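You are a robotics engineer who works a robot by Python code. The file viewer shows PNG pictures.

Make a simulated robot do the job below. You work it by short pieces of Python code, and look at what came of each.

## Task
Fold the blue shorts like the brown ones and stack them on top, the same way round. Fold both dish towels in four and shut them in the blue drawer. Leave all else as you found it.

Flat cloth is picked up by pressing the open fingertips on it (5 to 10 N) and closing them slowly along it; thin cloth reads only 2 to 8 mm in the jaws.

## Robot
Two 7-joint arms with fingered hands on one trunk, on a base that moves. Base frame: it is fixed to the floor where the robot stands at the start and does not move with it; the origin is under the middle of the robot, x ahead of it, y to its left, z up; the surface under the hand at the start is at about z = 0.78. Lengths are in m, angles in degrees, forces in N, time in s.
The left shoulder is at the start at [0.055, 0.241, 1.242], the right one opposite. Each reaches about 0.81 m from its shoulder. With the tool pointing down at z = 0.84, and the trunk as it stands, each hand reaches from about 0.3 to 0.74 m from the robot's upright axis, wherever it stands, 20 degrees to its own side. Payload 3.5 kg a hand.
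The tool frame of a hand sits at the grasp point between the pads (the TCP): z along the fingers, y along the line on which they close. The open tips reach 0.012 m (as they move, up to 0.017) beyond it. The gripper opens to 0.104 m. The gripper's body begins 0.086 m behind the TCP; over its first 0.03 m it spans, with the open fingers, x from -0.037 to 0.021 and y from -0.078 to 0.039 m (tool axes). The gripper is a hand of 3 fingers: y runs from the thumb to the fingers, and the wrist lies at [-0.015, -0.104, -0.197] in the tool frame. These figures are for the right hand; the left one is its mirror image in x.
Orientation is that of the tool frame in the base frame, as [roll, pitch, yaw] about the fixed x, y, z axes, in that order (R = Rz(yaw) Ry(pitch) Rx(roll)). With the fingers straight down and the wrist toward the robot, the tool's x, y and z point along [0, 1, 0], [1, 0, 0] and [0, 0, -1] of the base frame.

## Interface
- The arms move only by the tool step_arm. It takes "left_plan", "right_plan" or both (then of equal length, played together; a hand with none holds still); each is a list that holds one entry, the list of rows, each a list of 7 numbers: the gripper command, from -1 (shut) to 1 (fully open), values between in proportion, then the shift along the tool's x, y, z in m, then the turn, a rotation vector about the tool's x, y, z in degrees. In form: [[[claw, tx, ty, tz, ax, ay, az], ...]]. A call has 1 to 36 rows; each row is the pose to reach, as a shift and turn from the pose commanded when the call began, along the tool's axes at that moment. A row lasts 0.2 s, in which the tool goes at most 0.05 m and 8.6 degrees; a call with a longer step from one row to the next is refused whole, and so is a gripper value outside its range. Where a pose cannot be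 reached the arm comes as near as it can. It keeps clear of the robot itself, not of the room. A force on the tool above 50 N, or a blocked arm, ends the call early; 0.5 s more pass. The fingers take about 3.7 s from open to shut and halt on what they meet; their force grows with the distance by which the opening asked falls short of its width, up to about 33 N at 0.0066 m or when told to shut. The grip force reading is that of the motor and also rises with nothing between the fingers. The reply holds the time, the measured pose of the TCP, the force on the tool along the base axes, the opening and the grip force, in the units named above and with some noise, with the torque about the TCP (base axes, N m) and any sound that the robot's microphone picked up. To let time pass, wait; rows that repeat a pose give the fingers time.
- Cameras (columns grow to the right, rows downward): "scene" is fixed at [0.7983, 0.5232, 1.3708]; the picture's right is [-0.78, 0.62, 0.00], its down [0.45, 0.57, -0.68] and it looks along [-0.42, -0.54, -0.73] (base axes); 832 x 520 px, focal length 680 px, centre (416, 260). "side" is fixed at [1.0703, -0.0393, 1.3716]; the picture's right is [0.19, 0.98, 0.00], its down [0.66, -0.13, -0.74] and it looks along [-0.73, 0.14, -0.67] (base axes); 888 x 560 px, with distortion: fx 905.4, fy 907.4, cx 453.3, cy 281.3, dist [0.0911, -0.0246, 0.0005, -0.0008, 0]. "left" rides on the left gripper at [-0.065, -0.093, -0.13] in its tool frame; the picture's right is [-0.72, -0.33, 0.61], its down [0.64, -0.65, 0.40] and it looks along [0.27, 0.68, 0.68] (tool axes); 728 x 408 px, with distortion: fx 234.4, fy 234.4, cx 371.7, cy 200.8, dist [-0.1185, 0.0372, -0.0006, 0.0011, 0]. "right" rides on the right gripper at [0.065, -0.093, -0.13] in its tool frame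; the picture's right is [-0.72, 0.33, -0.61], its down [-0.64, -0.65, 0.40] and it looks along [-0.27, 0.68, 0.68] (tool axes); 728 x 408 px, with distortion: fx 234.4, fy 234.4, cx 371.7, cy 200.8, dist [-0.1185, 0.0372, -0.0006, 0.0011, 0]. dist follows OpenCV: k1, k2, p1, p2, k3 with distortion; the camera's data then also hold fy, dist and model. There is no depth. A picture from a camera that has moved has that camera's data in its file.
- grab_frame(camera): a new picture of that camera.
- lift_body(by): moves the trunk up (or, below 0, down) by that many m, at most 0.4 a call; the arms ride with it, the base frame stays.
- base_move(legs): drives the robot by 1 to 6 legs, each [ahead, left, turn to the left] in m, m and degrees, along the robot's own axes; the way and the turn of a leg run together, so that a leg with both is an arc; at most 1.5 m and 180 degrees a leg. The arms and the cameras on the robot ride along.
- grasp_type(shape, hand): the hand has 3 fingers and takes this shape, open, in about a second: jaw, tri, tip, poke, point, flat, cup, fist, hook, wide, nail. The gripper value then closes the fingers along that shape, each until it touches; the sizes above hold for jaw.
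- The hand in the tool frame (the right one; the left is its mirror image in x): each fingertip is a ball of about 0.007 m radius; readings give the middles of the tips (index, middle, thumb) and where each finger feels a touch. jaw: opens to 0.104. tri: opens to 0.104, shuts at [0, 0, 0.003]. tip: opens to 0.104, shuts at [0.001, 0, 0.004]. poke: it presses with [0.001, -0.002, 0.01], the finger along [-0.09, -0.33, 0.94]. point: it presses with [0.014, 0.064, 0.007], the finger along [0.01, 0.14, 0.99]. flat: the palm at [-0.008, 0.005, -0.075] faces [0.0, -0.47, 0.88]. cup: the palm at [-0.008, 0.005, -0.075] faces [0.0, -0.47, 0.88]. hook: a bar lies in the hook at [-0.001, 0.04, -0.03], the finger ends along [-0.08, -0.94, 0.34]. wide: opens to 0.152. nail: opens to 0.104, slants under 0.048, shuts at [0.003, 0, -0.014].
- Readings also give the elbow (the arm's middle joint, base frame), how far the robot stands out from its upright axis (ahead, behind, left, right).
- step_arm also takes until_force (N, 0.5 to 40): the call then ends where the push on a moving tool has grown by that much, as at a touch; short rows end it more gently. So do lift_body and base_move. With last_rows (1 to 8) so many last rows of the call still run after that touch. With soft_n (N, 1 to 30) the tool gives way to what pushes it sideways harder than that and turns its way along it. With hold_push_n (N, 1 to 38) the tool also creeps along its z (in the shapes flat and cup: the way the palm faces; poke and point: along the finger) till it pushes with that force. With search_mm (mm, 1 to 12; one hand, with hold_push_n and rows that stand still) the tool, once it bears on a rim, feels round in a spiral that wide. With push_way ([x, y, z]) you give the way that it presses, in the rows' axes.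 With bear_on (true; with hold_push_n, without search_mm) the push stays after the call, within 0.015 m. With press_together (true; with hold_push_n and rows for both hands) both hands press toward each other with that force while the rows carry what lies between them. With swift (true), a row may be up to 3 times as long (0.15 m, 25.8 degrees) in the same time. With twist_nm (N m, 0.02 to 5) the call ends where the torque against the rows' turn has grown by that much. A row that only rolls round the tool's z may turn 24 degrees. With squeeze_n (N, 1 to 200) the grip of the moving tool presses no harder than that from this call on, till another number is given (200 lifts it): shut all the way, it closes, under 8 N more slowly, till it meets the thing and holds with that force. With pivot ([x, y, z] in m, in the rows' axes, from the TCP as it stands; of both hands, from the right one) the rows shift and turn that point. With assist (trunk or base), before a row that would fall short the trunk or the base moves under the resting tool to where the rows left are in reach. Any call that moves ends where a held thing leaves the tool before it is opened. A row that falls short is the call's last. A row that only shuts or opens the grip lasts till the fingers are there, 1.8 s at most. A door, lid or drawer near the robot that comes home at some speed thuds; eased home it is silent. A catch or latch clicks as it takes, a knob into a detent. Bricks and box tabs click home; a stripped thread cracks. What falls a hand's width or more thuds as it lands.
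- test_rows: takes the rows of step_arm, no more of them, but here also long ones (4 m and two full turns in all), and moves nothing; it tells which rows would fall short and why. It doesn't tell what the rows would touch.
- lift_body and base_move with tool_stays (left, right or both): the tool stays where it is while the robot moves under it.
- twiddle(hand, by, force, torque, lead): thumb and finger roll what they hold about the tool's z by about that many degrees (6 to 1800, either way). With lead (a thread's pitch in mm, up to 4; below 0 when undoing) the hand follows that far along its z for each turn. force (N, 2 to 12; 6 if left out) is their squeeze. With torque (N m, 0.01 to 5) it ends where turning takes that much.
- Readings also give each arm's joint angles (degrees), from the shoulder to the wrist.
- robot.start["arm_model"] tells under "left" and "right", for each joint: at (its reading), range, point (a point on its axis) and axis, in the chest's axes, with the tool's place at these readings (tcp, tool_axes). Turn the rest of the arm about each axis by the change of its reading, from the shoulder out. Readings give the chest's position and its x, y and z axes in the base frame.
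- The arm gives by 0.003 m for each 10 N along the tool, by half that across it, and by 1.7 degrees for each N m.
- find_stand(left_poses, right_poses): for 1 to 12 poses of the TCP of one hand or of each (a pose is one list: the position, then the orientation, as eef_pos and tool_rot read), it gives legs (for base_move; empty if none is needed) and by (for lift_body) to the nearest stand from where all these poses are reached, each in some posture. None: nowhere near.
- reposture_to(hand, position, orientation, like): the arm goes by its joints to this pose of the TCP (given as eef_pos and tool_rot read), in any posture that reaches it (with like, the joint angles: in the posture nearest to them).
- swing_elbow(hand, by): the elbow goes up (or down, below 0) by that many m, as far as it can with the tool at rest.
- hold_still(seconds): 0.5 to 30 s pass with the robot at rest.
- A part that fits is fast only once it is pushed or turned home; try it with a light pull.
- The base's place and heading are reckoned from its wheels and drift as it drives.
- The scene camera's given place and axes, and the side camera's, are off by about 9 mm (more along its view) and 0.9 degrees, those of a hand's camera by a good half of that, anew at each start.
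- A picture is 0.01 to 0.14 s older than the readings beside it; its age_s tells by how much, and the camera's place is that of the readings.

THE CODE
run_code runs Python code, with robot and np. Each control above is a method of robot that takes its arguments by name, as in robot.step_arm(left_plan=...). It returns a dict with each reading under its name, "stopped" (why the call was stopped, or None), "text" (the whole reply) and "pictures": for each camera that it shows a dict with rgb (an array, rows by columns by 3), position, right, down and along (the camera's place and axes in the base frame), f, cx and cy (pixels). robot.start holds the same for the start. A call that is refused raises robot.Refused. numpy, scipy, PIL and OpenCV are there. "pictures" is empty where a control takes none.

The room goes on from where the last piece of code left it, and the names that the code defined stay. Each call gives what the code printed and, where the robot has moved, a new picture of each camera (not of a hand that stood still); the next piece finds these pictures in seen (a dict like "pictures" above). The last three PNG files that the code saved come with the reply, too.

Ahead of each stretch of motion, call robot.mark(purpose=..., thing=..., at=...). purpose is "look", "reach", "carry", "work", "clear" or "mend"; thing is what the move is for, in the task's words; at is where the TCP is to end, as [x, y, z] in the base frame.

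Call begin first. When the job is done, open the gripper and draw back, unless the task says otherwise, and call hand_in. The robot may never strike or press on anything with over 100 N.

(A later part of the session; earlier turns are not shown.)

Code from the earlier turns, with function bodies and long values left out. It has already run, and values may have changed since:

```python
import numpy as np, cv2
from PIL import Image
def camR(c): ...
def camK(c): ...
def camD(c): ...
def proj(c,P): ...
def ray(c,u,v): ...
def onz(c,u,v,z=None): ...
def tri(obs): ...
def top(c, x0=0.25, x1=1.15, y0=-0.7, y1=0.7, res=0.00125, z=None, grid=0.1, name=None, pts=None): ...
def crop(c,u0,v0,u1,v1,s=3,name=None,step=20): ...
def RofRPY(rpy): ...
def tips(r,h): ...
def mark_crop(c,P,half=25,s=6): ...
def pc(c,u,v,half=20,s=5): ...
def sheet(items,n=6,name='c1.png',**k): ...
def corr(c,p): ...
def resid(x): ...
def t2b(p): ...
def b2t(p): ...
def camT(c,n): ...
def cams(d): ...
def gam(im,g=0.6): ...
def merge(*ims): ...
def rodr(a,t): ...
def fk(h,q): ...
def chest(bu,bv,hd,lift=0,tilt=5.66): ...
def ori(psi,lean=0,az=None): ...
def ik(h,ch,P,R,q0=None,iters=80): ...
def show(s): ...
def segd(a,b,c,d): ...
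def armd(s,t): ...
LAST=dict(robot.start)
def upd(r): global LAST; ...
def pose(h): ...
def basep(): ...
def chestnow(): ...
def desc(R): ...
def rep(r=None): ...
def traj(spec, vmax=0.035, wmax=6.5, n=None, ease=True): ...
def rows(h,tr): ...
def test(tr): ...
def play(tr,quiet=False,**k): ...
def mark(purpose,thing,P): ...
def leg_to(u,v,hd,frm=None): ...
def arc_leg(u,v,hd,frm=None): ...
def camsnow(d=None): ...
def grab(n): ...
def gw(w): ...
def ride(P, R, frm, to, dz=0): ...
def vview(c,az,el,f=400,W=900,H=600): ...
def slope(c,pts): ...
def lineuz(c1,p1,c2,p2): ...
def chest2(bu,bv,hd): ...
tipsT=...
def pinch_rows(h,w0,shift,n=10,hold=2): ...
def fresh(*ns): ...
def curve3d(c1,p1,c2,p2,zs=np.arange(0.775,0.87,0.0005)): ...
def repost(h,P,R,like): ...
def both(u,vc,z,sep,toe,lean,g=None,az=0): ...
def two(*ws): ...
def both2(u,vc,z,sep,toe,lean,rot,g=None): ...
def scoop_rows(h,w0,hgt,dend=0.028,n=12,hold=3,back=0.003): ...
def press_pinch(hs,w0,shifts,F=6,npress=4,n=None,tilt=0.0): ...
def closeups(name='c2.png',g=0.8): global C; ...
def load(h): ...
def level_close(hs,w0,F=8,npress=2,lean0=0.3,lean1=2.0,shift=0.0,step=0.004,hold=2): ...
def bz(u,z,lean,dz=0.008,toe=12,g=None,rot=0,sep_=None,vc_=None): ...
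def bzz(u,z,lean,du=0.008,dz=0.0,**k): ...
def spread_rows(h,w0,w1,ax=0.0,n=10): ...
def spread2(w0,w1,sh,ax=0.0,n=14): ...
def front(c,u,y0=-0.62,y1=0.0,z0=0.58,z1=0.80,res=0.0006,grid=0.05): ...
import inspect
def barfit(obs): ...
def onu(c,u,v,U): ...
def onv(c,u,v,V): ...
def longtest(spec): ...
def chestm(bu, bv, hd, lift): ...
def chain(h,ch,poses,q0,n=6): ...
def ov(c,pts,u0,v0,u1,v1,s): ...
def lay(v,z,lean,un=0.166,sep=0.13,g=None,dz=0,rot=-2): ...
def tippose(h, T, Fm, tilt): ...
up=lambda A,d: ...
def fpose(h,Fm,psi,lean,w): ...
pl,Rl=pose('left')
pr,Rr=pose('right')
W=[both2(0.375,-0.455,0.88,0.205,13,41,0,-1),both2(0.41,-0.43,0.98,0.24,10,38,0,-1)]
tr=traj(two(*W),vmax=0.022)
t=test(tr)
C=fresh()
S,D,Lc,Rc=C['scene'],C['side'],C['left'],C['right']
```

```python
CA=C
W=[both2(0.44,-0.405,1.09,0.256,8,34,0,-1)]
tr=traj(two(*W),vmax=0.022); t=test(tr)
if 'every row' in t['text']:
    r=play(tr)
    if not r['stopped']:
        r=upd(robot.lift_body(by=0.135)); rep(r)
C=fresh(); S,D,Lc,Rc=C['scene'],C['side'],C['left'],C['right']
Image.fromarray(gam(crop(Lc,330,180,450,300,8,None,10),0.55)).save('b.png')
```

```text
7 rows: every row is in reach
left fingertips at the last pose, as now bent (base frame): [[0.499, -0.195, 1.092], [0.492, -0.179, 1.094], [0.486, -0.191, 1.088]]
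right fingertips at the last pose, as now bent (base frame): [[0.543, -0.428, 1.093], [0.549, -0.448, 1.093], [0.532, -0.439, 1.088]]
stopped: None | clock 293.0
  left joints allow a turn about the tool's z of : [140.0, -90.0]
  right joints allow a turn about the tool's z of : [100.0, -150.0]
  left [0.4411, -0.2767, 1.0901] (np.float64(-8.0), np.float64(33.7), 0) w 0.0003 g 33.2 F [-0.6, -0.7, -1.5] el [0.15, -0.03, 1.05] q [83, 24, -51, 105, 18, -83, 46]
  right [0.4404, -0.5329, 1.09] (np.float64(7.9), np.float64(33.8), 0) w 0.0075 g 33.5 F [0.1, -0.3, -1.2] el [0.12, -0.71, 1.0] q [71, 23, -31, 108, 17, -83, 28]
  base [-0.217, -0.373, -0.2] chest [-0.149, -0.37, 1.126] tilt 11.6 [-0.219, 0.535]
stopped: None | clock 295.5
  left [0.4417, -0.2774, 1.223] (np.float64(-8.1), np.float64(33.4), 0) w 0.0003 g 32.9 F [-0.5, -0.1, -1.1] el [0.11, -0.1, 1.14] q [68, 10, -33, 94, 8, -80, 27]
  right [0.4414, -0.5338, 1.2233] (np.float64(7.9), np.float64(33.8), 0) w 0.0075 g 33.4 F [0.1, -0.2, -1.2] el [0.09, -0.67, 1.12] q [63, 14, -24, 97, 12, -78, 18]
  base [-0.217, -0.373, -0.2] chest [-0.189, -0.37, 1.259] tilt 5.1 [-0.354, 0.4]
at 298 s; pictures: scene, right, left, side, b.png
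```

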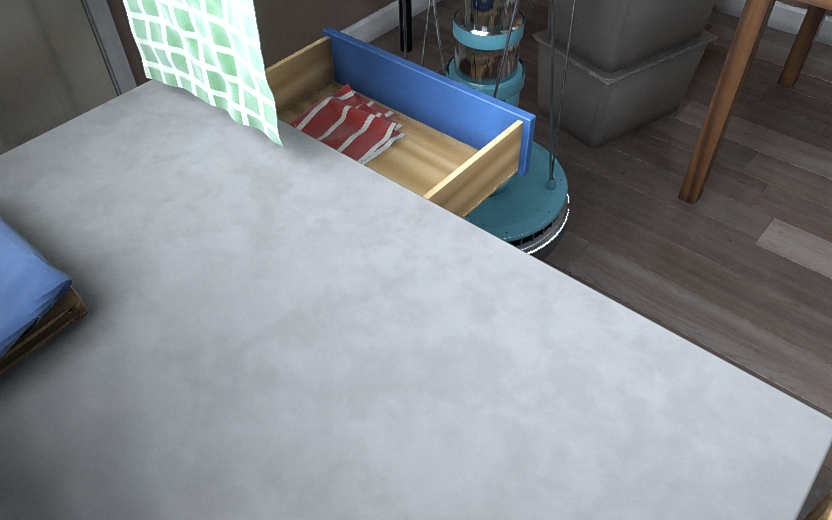

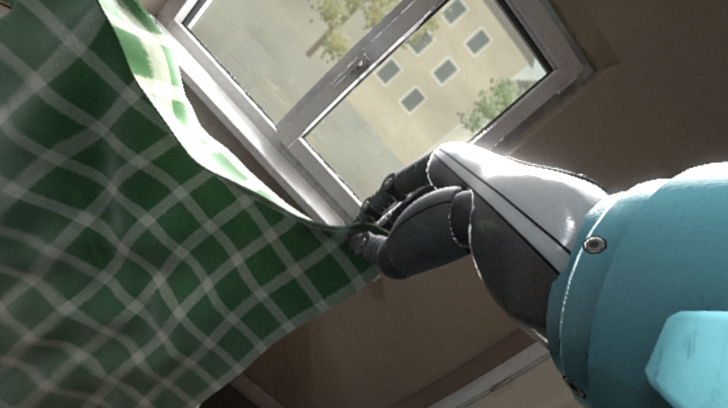

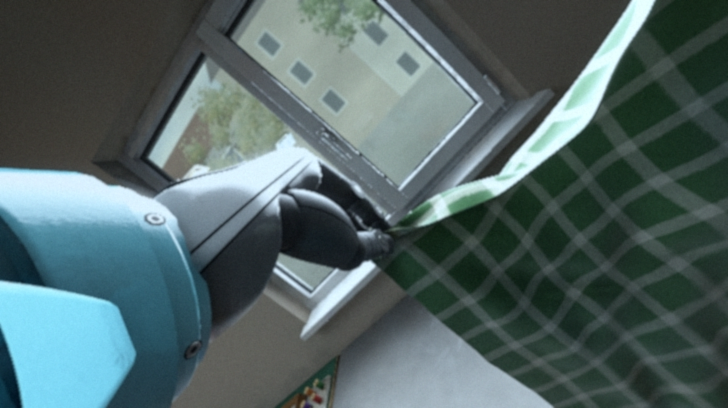

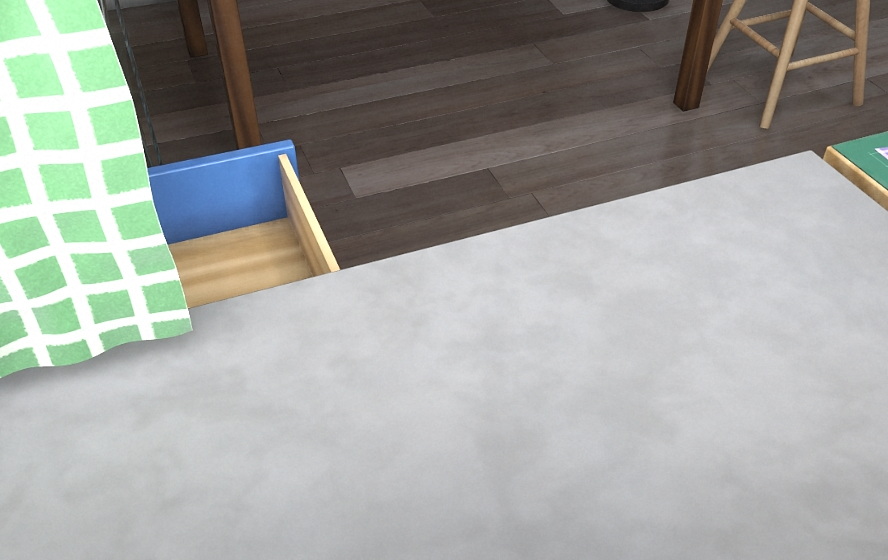

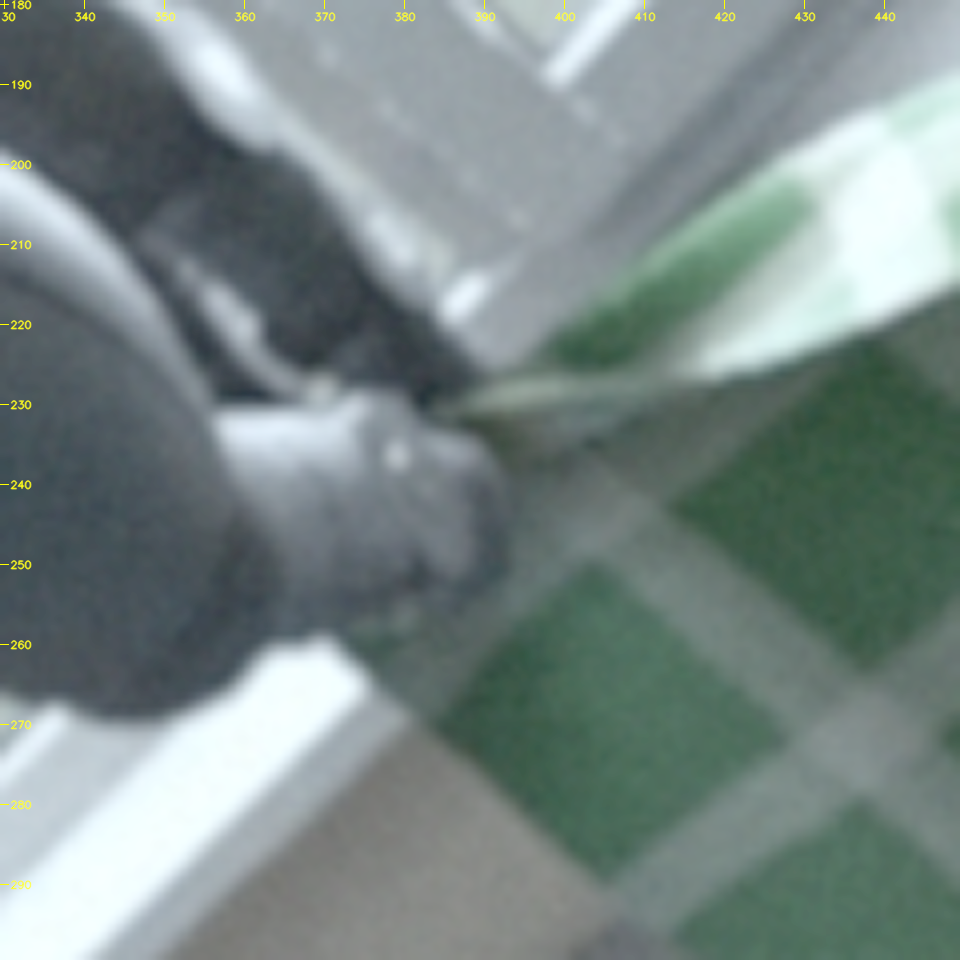

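```python
print(tri([(S,283,148),(D,192,331)]))
crop(S,110,0,310,170,5,'a.png')
for U in (0.43,0.45,0.47): print(U,onu(S,147,78,U).round(3))
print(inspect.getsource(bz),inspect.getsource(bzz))
```

```text
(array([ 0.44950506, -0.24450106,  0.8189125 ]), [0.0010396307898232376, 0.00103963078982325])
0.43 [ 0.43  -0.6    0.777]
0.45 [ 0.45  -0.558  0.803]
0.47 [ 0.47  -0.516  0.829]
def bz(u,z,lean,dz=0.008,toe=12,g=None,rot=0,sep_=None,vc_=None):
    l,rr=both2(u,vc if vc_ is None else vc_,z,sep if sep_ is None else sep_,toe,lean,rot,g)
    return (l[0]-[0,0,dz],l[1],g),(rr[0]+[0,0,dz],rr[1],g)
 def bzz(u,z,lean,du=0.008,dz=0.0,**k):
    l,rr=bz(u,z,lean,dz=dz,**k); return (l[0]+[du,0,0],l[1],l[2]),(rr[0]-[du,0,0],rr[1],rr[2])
at 298 s; pictures: a.png
```

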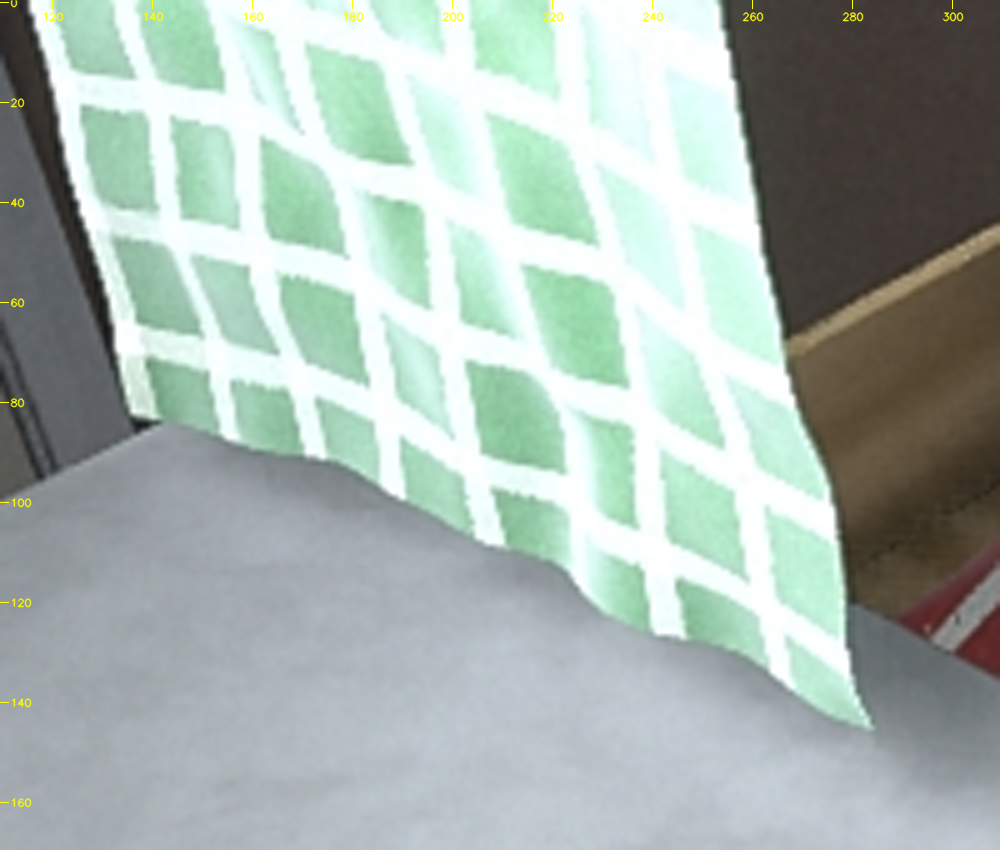

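```python
B=basep()
def gp(u,z,lean,vc=0.225,sep=0.257,toe=8,g=-1): return both2(u,vc,z,sep,toe,lean,0,g)
PATH=[(0.45,1.215,28),(0.43,1.197,22),(0.46,1.175,24),(0.53,1.134,29),(0.62,1.054,33),(0.695,0.987,35),(0.72,0.962,35)]
BACK=[(0.67,0.955,38),(0.59,0.925,42),(0.52,0.87,45),(0.48,0.83,46),(0.465,0.807,46)]
for St in ((0.01,0.225,0),(-0.02,0.225,0)):
    W=[gp(*p) for p in PATH+BACK]
    sp={h:[ride(w[i][0],w[i][1],St,B)+(-1,) for w in W] for i,h in enumerate(('left','right'))}
    print(St); r=longtest(sp)
    ch=chest2(*St)
    for i,h in enumerate(('left','right')):
        ss=chain(h,ch,[w[i][:2] for w in W],LAST[h+'_joint angles'])
        for k in (1,6,11): print(h,show(ss[k]))
```

```text
(0.01, 0.225, 0)
['every row is in reach', 'left fingertips at the last pose, as now bent (base frame): [[0.294, -0.206, 0.813], [0.288, -0.19, 0.813], [0.283, -0.201, 0.806]]', 'right fingertips at the last pose, as now bent (base frame): [[0.337, -0.437, 0.814], [0.342, -0.457, 0.814], [0.326, -0.448, 0.806]]']
left err 0.000 q [79, 34, -50, 144, 41, -115, 67] el [0.32, 0.62, 1.2] wr [0.26, 0.38, 1.34]
left err 0.000 q [61, 21, -68, 69, -9, -39, 69] el [0.3, 0.55, 1.1] wr [0.52, 0.38, 1.07]
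left err 0.000 q [21, 32, -74, 93, -69, -60, 105] el [0.14, 0.6, 1.0] wr [0.25, 0.38, 0.87]
right err 0.000 q [77, 35, -49, 144, 40, -115, 66] el [0.31, -0.17, 1.2] wr [0.26, 0.07, 1.34]
right err 0.000 q [59, 21, -66, 69, -9, -39, 67] el [0.3, -0.1, 1.1] wr [0.52, 0.07, 1.07]
right err 0.000 q [18, 32, -71, 93, -71, -58, 105] el [0.13, -0.15, 1.0] wr [0.25, 0.07, 0.87]
(-0.02, 0.225, 0)
['every row is in reach', 'left fingertips at the last pose, as now bent (base frame): [[0.324, -0.2, 0.813], [0.317, -0.184, 0.814], [0.312, -0.196, 0.806]]', 'right fingertips at the last pose, as now bent (base frame): [[0.366, -0.432, 0.814], [0.371, -0.451, 0.814], [0.356, -0.442, 0.806]]']
left err 0.000 q [70, 29, -42, 138, 32, -115, 55] el [0.29, 0.6, 1.16] wr [0.26, 0.38, 1.34]
left err 0.000 q [59, 14, -56, 57, -9, -32, 57] el [0.28, 0.52, 1.09] wr [0.52, 0.38, 1.07]
left err 0.000 q [12, 25, -54, 89, -76, -45, 101] el [0.08, 0.57, 0.98] wr [0.25, 0.38, 0.87]
right err 0.000 q [69, 29, -41, 138, 32, -115, 53] el [0.28, -0.14, 1.16] wr [0.26, 0.07, 1.34]
right err 0.000 q [58, 14, -54, 57, -9, -31, 55] el [0.28, -0.06, 1.09] wr [0.52, 0.07, 1.07]
right err 0.000 q [9, 24, -50, 89, -78, -42, 100] el [0.07, -0.11, 0.97] wr [0.25, 0.07, 0.87]
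at 298 s; pictures: scene, side
```

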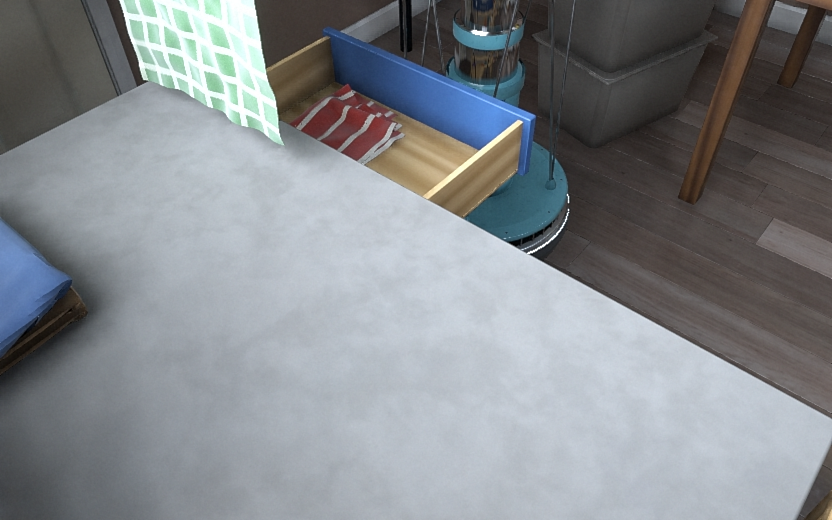

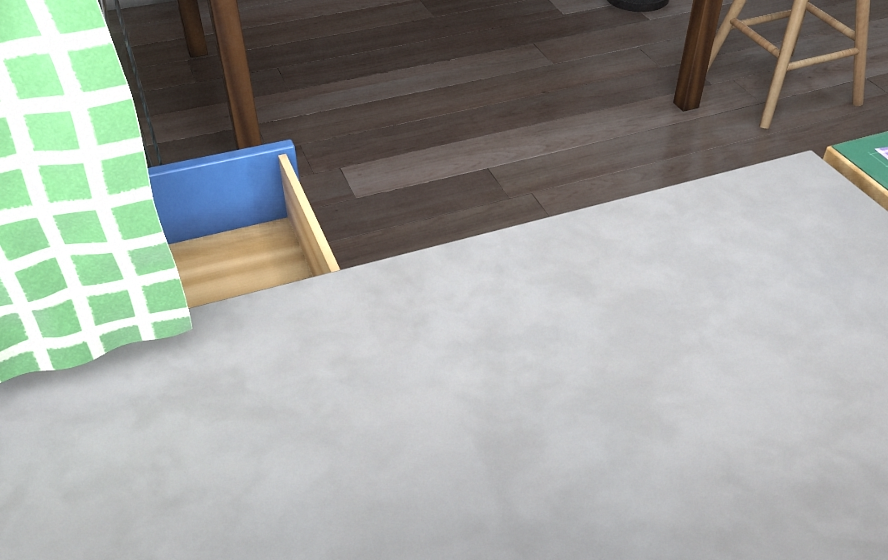

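```python
mark('carry','green dish towel',(0.44,0.09,1.22))
r=upd(robot.base_move(legs=[arc_leg(-0.21,0.235,0)])); rep(r)
if not r['stopped']:
    r=upd(robot.base_move(legs=[arc_leg(-0.03,0.215,0)],tool_stays='both')); rep(r)
C=fresh(); S,D,Lc,Rc=C['scene'],C['side'],C['left'],C['right']
```

```text
stopped: None | clock 302.2
  left [0.4519, 0.3316, 1.2244] (np.float64(-8.0), np.float64(33.6), 0) w 0.0003 g 33.3 F [0.1, -0.8, -0.7] el [0.12, 0.51, 1.14] q [68, 10, -33, 94, 8, -80, 27]
  right [0.4517, 0.0747, 1.225] (np.float64(8.0), np.float64(33.9), 0) w 0.0075 g 32.5 F [0.2, -0.5, -1.0] el [0.11, -0.07, 1.12] q [64, 14, -24, 97, 12, -78, 18]
  base [-0.211, 0.234, -0.3] chest [-0.178, 0.237, 1.259] tilt 5.1 [-0.353, 0.401]
stopped: None | clock 307.0
  left [0.4547, 0.3288, 1.2243] (np.float64(-8.0), np.float64(33.5), 0) w 0.0003 g 32.9 F [-0.4, -0.9, -1.0] el [0.28, 0.52, 1.1] q [59, 14, -34, 137, 7, -113, 32]
  right [0.453, 0.0716, 1.2246] (np.float64(8.0), np.float64(33.9), 0) w 0.0075 g 33.0 F [0.3, 0.0, -0.9] el [0.26, -0.09, 1.09] q [54, 16, -25, 140, 9, -111, 26]
  base [-0.028, 0.217, -0.5] chest [0.005, 0.218, 1.26] tilt 5.1 [-0.354, 0.4]
at 308 s; pictures: scene, right, left, side
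```

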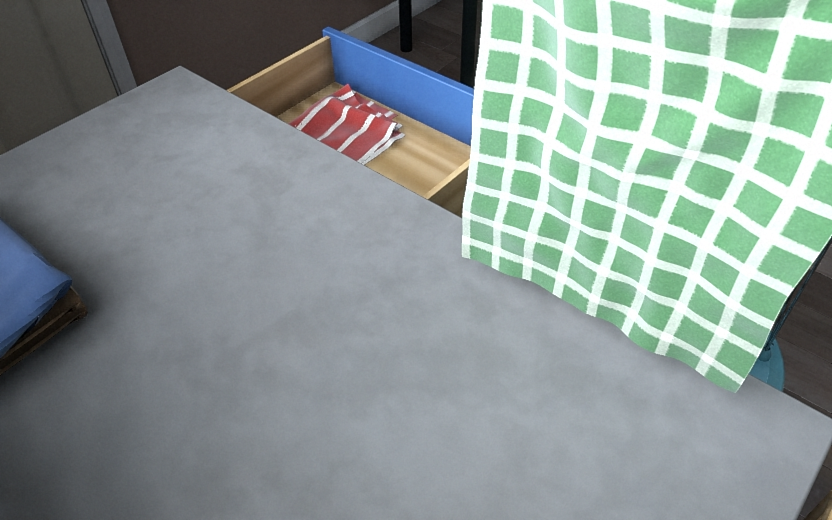

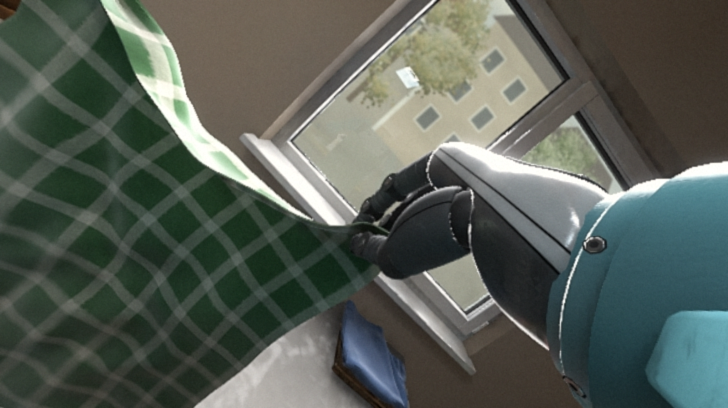

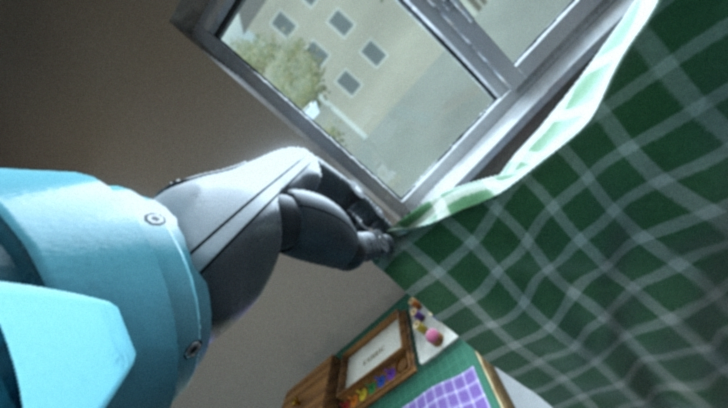

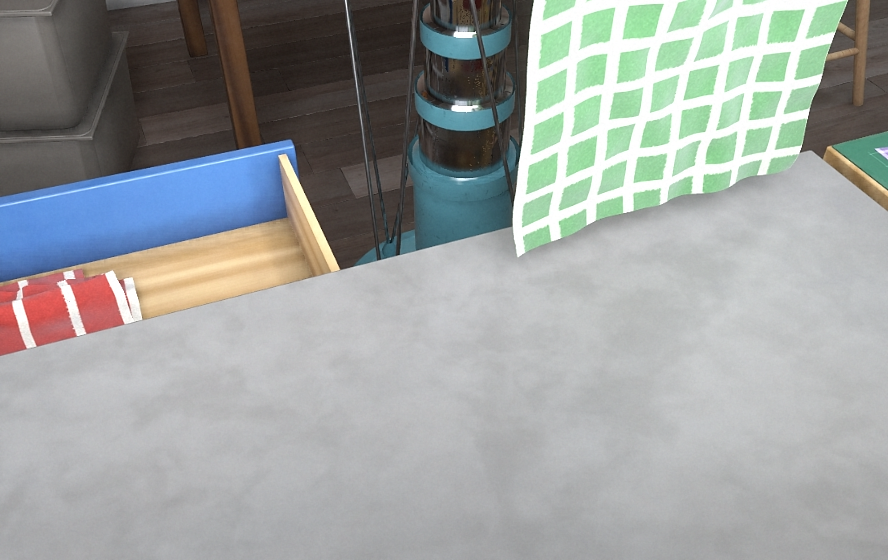

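```python
C=fresh(); S,D=C['scene'],C['side']
Image.fromarray(np.hstack([crop(S,440,230,500,290,6,None,10),crop(S,710,360,770,420,6,None,10),crop(D,490,220,550,280,6,None,10),crop(D,760,140,820,200,6,None,10)])).save('a.png')
print(tri([(S,462,257),(D,517,257)]),tri([(S,738,392),(D,790,171)]))
def gp(u,z,lean,vc=0.203,sep=0.257,toe=8,g=-1,du=0,dz=0):
    l,rr=both2(u,vc,z,sep,toe,lean,0,g); return (l[0]+[du,0,-dz],l[1],g),(rr[0]+[-du,0,dz],rr[1],g)
PATH=[(0.435,1.203,28),(0.44,1.185,26),(0.47,1.168,27),(0.53,1.134,30),(0.62,1.054,33),(0.695,0.987,35),(0.72,0.962,35)]
tr=traj(two(*[gp(*p) for p in PATH]),vmax=0.024); t=test(tr)
```

```text
(array([0.4512504 , 0.05499823, 0.80747605]), [0.00013191511119011723, 0.0001319151111901293]) (array([0.43974154, 0.36762423, 0.81828744]), [0.0028219481471908965, 0.002821948147190842])
21 rows: every row is in reach
left fingertips at the last pose, as now bent (base frame): [[0.651, 0.457, 0.965], [0.644, 0.474, 0.967], [0.638, 0.461, 0.961]]
right fingertips at the last pose, as now bent (base frame): [[0.696, 0.224, 0.966], [0.701, 0.204, 0.966], [0.684, 0.213, 0.96]]
at 308 s; pictures: scene, side, a.png
```

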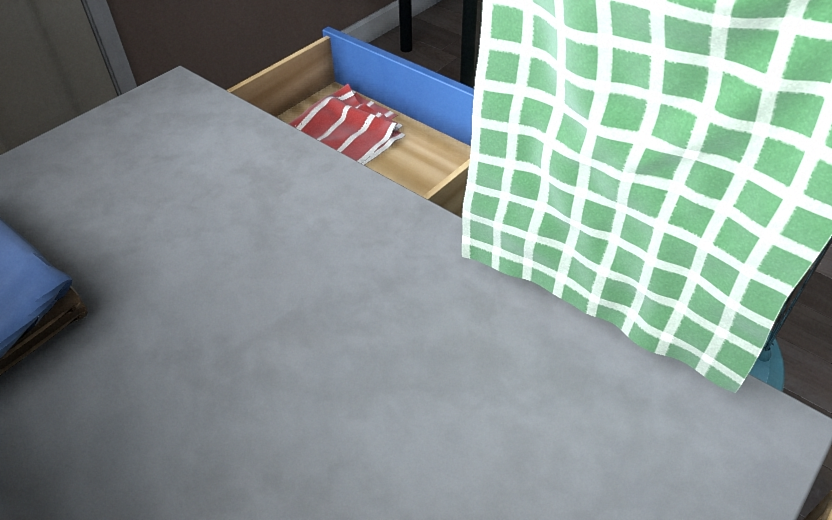

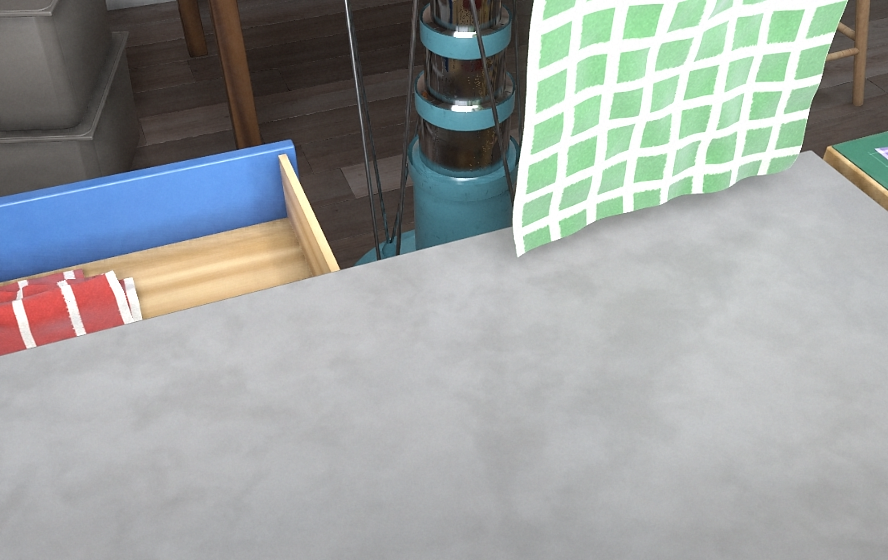

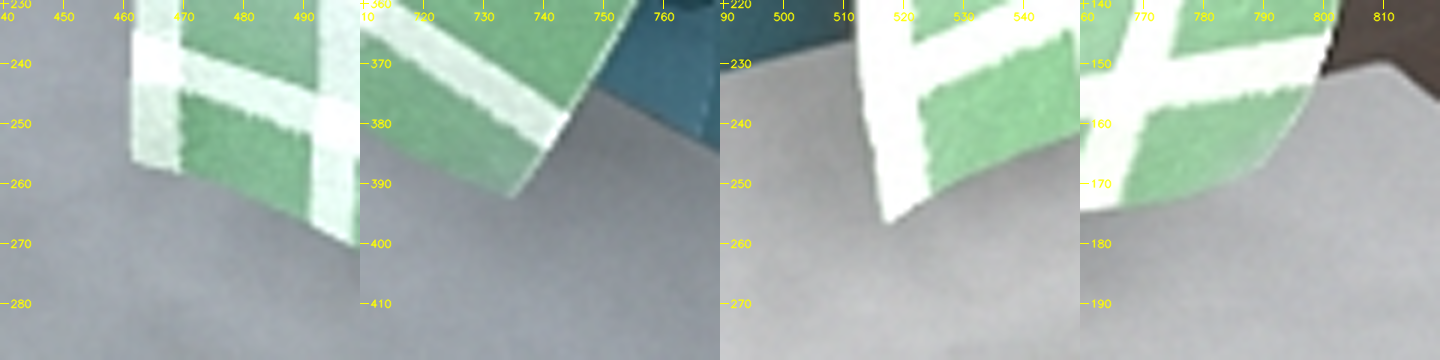

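```python
PATH=[(0.465,1.198,31),(0.495,1.18,31),(0.555,1.138,32),(0.635,1.063,34),(0.705,0.998,36),(0.728,0.975,36)]
W=[gp(*p,dz=0.003) for p in PATH]
tr=traj(two(*W),vmax=0.022); t=test(tr)
if 'every row' in t['text']:
    mark('work','green dish towel',W[-1][1][0])
    r=play(tr)
C=fresh(); S,D,Lc,Rc=C['scene'],C['side'],C['left'],C['right']
a=top(Lc,0.38,0.78,-0.02,0.44,0.0007,0.782,0.05); b=top(Rc,0.38,0.78,-0.02,0.44,0.0007,0.782,0.05)
Image.fromarray(gam(np.hstack([a,b]),0.7)).save('a.png')
```

```text
21 rows: every row is in reach
left fingertips at the last pose, as now bent (base frame): [[0.659, 0.459, 0.976], [0.652, 0.475, 0.977], [0.646, 0.463, 0.971]]
right fingertips at the last pose, as now bent (base frame): [[0.703, 0.225, 0.982], [0.709, 0.206, 0.982], [0.692, 0.215, 0.976]]
stopped: None | clock 312.6
  left joints allow a turn about the tool's z of : [20.0, -50.0]
  right joints allow a turn about the tool's z of : [60.0, -20.0]
  left [0.7283, 0.3313, 0.9727] (np.float64(-7.8), np.float64(35.8), 0) w 0.0003 g 33.5 F [-0.7, -0.9, -0.8] el [0.27, 0.46, 1.08] q [55, 5, -36, 52, -13, -28, 40]
  right [0.7278, 0.0742, 0.9788] (np.float64(8.0), np.float64(35.9), 0) w 0.0075 g 32.9 F [0.1, -0.5, -0.6] el [0.26, -0.04, 1.07] q [53, 5, -29, 55, -7, -28, 28]
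  base [-0.028, 0.217, -0.5] chest [0.004, 0.218, 1.26] tilt 5.1 [-0.354, 0.4]
at 313 s; pictures: scene, right, left, side, a.png
```

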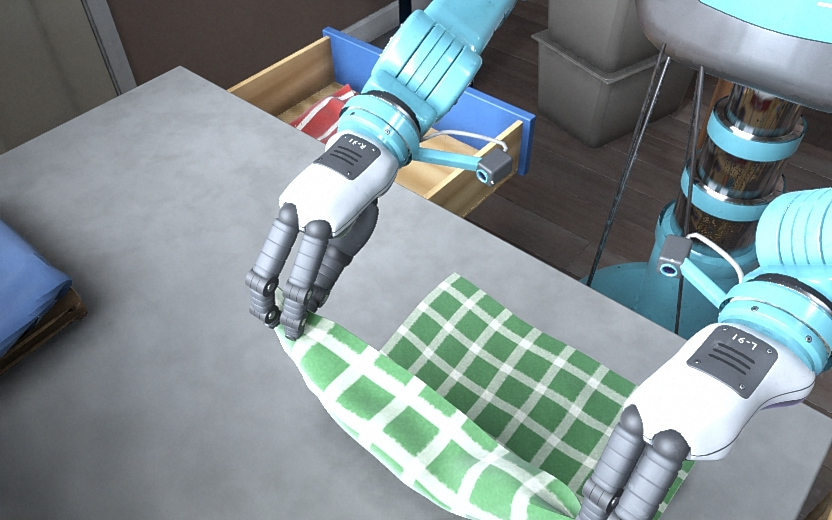

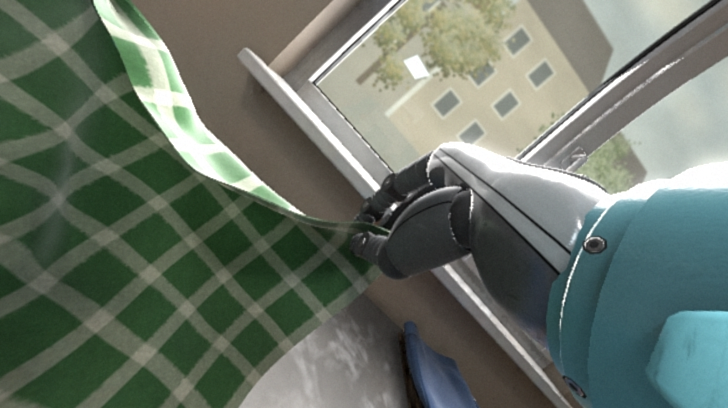

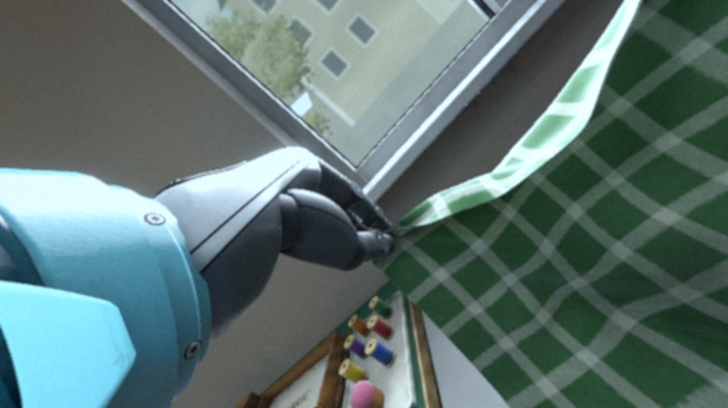

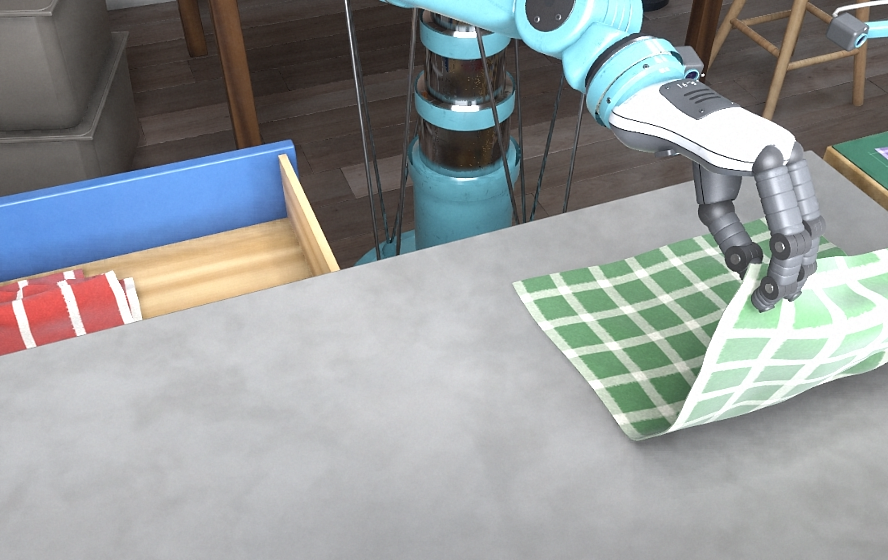

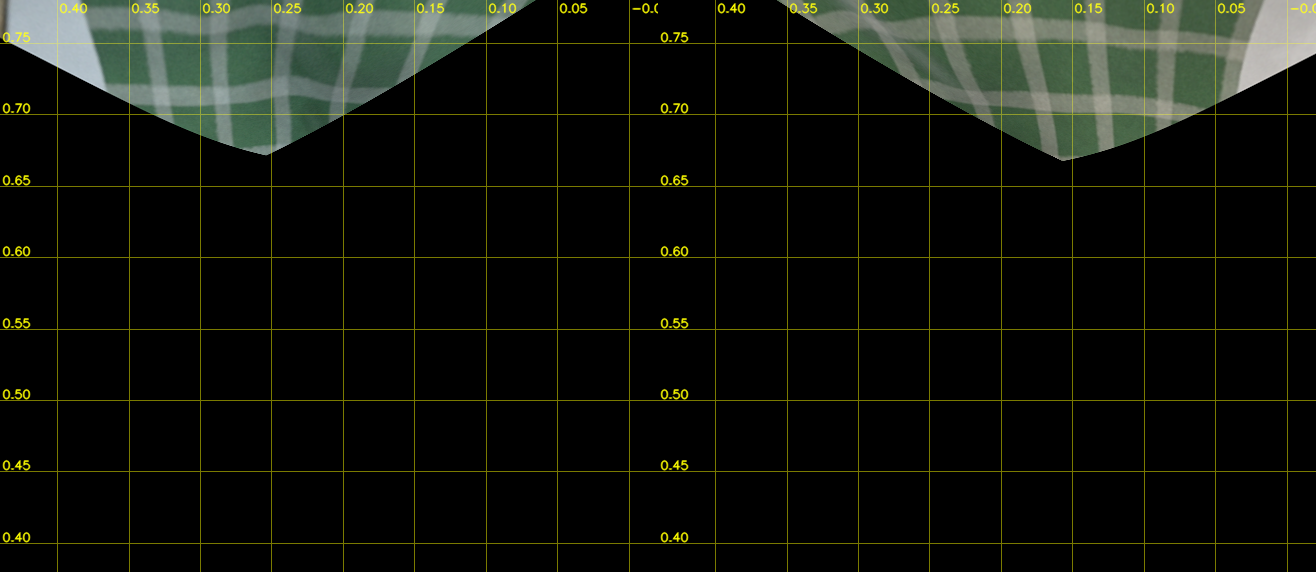

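```python
a=top(S,0.38,0.78,-0.02,0.44,0.0007,0.782,0.05); b=top(D,0.38,0.78,-0.02,0.44,0.0007,0.782,0.05)
Image.fromarray(np.hstack([a,b])).save('a.png')
T=np.vstack([tipsT('left'),tipsT('right')])
Image.fromarray(np.hstack([ov(S,T,230,250,360,380,5),ov(D,T,700,210,830,340,5)])).save('b.png')
print(tri([(S,455,272),(D,512,283)]), onz(D,758,218,0.783))
```

```text
(array([0.45562823, 0.04898742, 0.78079798]), [0.000421366604840367, 0.0004213666048404289]) [0.46202522 0.32411695 0.783     ]
at 313 s; pictures: a.png, b.png
```

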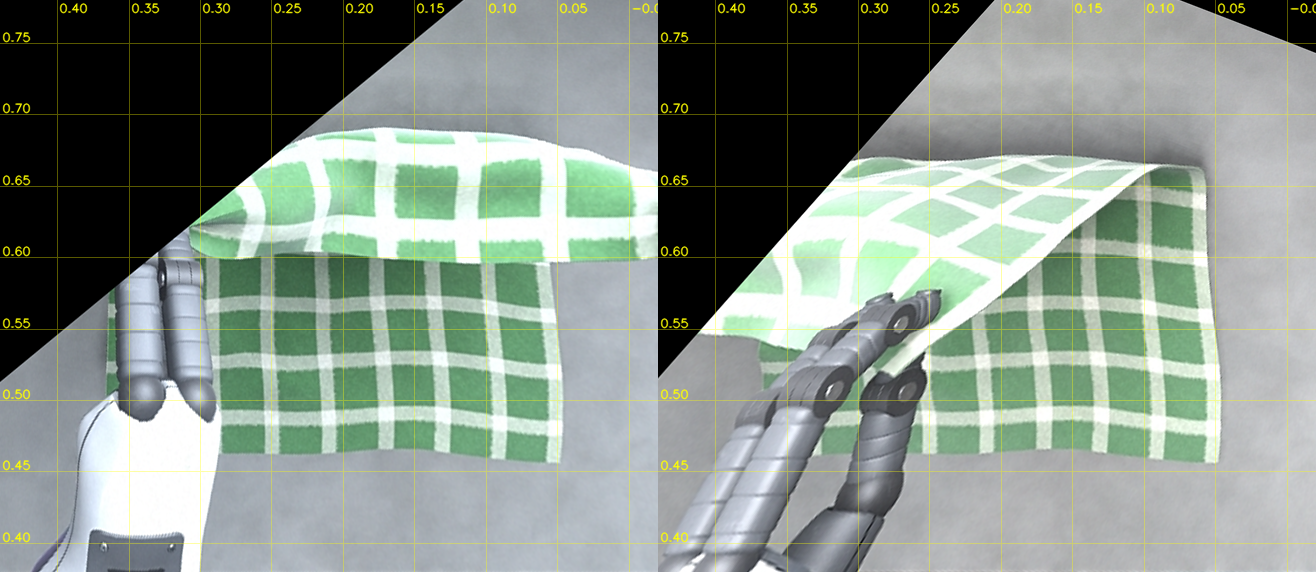

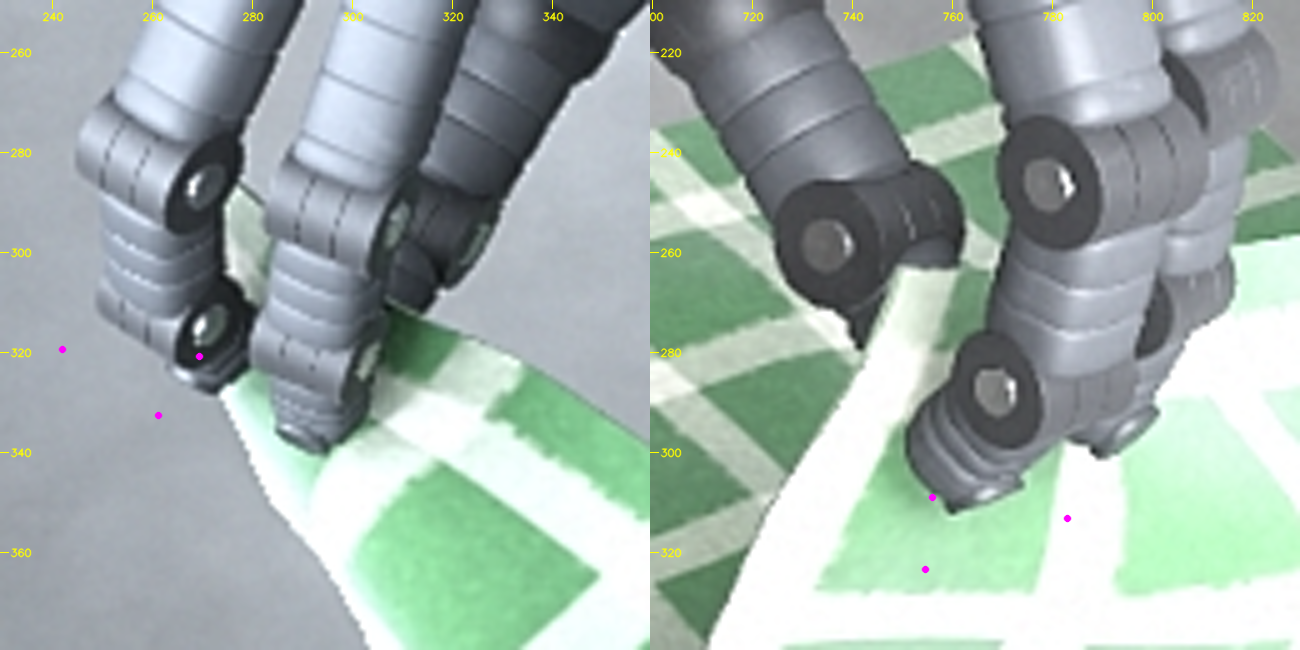

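```python
T=tipsT('right')
a=tri([(S,293,331.5),(D,791,291)]); b=tri([(S,274,319.5),(D,762,301)]); print(a[0]-T[0],a[1],b[0]-T[1],b[1])
c=tri([(S,275,283),(D,749,263)]); print(c)
d=(a[0]-T[0]+b[0]-T[1])/2; p,R=pose('right'); print('corner rel TCP',c[0]-(p+d*[1,1,0]),R.T@(c[0]-(p+d*[1,1,0])))
Image.fromarray(ov(S,tipsT('left'),540,400,760,520,5)).save('b.png')
print(proj(S,tipsT('left')+d*[1,1,0]))
```

```text
[-0.01484601  0.01698204 -0.00015782] [0.0003459671379649477, 0.00034596713796501585] [-0.01548028  0.01702675 -0.00150131] [7.229429519565414e-05, 7.229429519565709e-05]
(array([0.71114735, 0.07443491, 1.00470262]), [0.0004400762636860669, 0.0004400762636860726])
corner rel TCP [-0.00151308 -0.01675112  0.02590262] [-0.01858186  0.01145901 -0.02184584]
[[580.35996368 555.10959439]
 [611.51988786 569.68738161]
 [601.32528656 549.26012232]]
at 313 s; pictures: b.png
```

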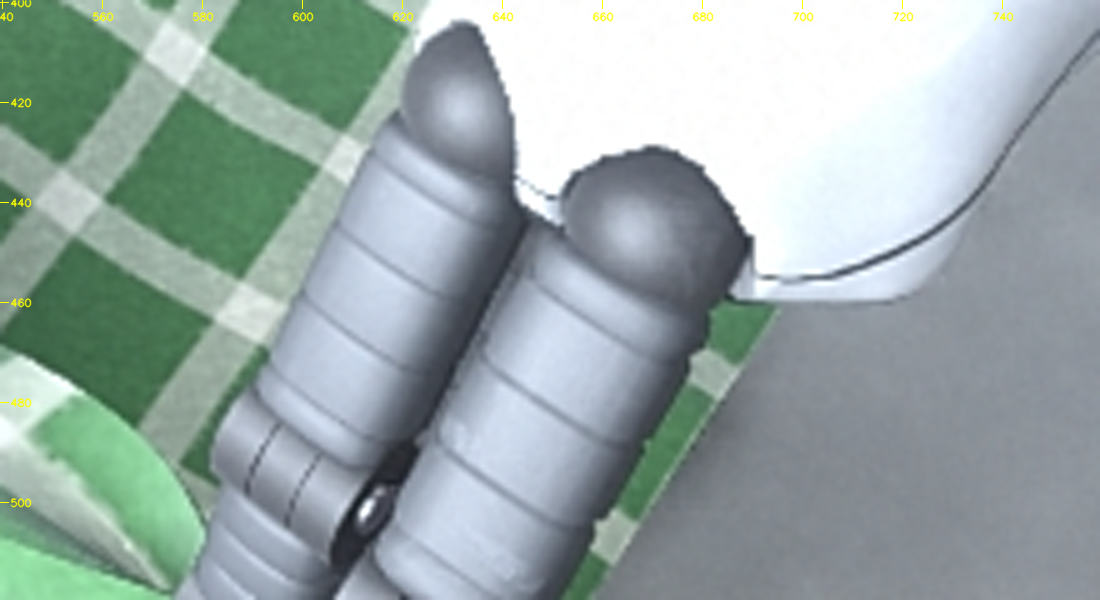

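```python
OFF=np.array([-0.011,0.022,0.0])
BACK=[(0.67,0.962,38,0.216),(0.60,0.93,41,0.208),(0.54,0.88,44,0.204),(0.503,0.832,46,0.203)]
W=[gp(u,z,l,vc=v,sep=0.259) for u,z,l,v in BACK]
tr=traj(two(*W),vmax=0.02); t=test(tr)
if 'every row' in t['text']:
    mark('work','green dish towel',(0.483,0.072,0.806))
    r=play(tr)
C=fresh(); S,D,Lc,Rc=C['scene'],C['side'],C['left'],C['right']
a=top(S,0.38,0.78,-0.02,0.44,0.0007,0.782,0.05); b=top(D,0.38,0.78,-0.02,0.44,0.0007,0.782,0.05)
Image.fromarray(np.hstack([a,b])).save('a.png')
```

```text
16 rows: every row is in reach
left fingertips at the last pose, as now bent (base frame): [[0.455, 0.402, 0.836], [0.449, 0.419, 0.837], [0.444, 0.407, 0.829]]
right fingertips at the last pose, as now bent (base frame): [[0.501, 0.166, 0.836], [0.506, 0.147, 0.836], [0.491, 0.156, 0.828]]
stopped: None | clock 316.7
  left joints allow a turn about the tool's z of : [120.0, -40.0]
  right joints allow a turn about the tool's z of : [0.0, -120.0]
  left [0.5033, 0.3334, 0.8304] (np.float64(-8.2), np.float64(46.2), 0) w 0.0003 g 33.0 F [-0.1, -0.6, -1.1] el [0.07, 0.52, 0.96] q [13, 12, -40, 83, -77, -32, 90]
  right [0.5034, 0.074, 0.8306] (np.float64(7.9), np.float64(46.1), 0) w 0.0051 g 33.2 F [0.4, -0.5, -0.6] el [0.02, 0.02, 0.96] q [2, -4, -5, 86, -46, 0, 36]
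  base [-0.043, 0.234, -0.5] chest [-0.011, 0.235, 1.26] tilt 5.1 [-0.354, 0.4]
at 317 s; pictures: scene, right, left, side, a.png
```

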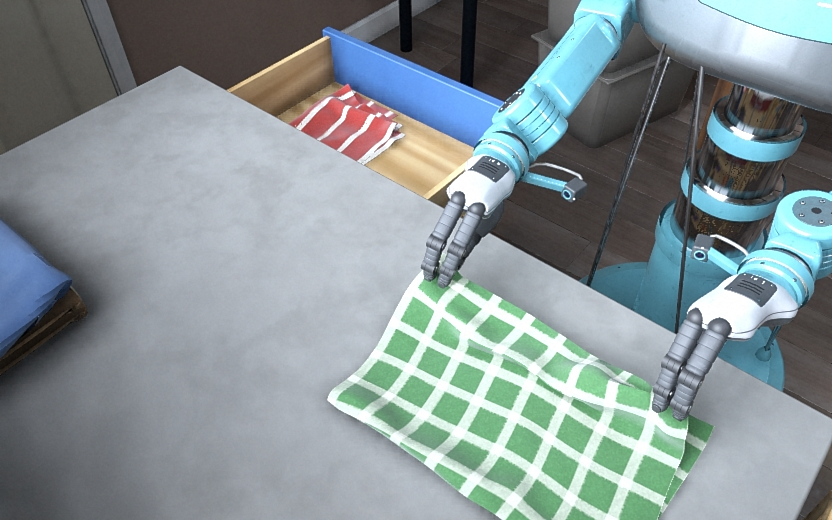

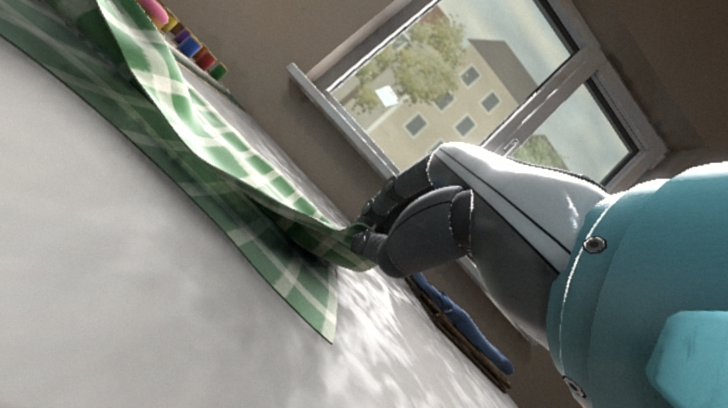

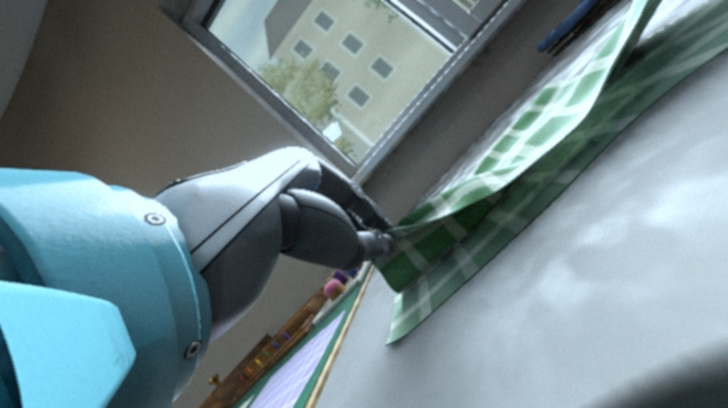

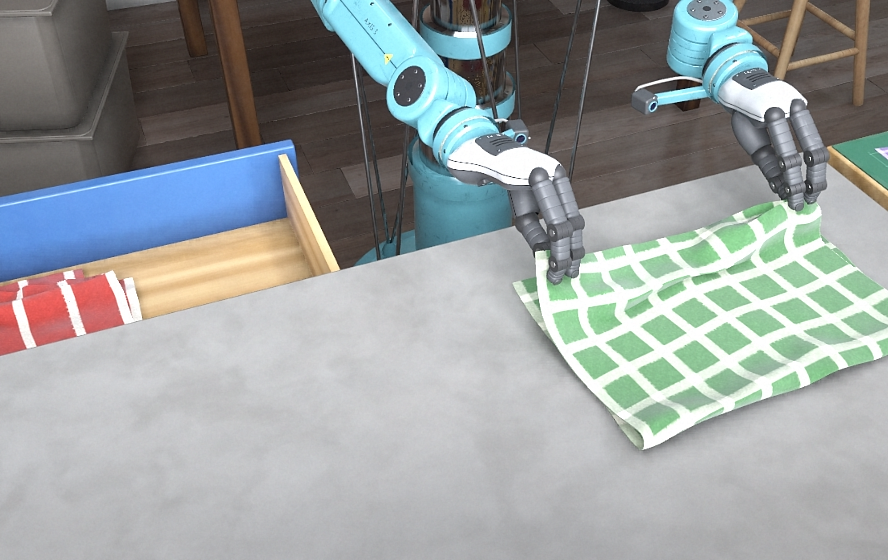

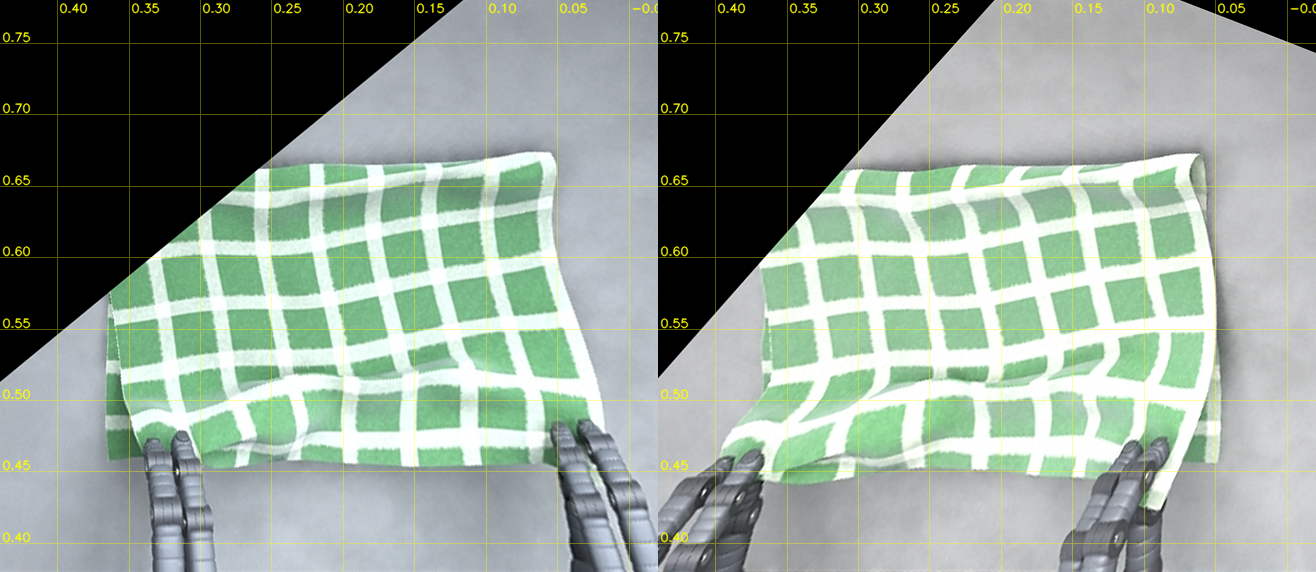

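```python
crop(S,590,340,740,470,8,'a.png',10)
crop(D,700,140,850,270,8,'b.png',10)
Image.fromarray(gam(crop(Lc,330,140,570,360,5,None,10),0.6)).save('c.png')
```

```text
at 317 s; pictures: a.png, b.png, c.png
```

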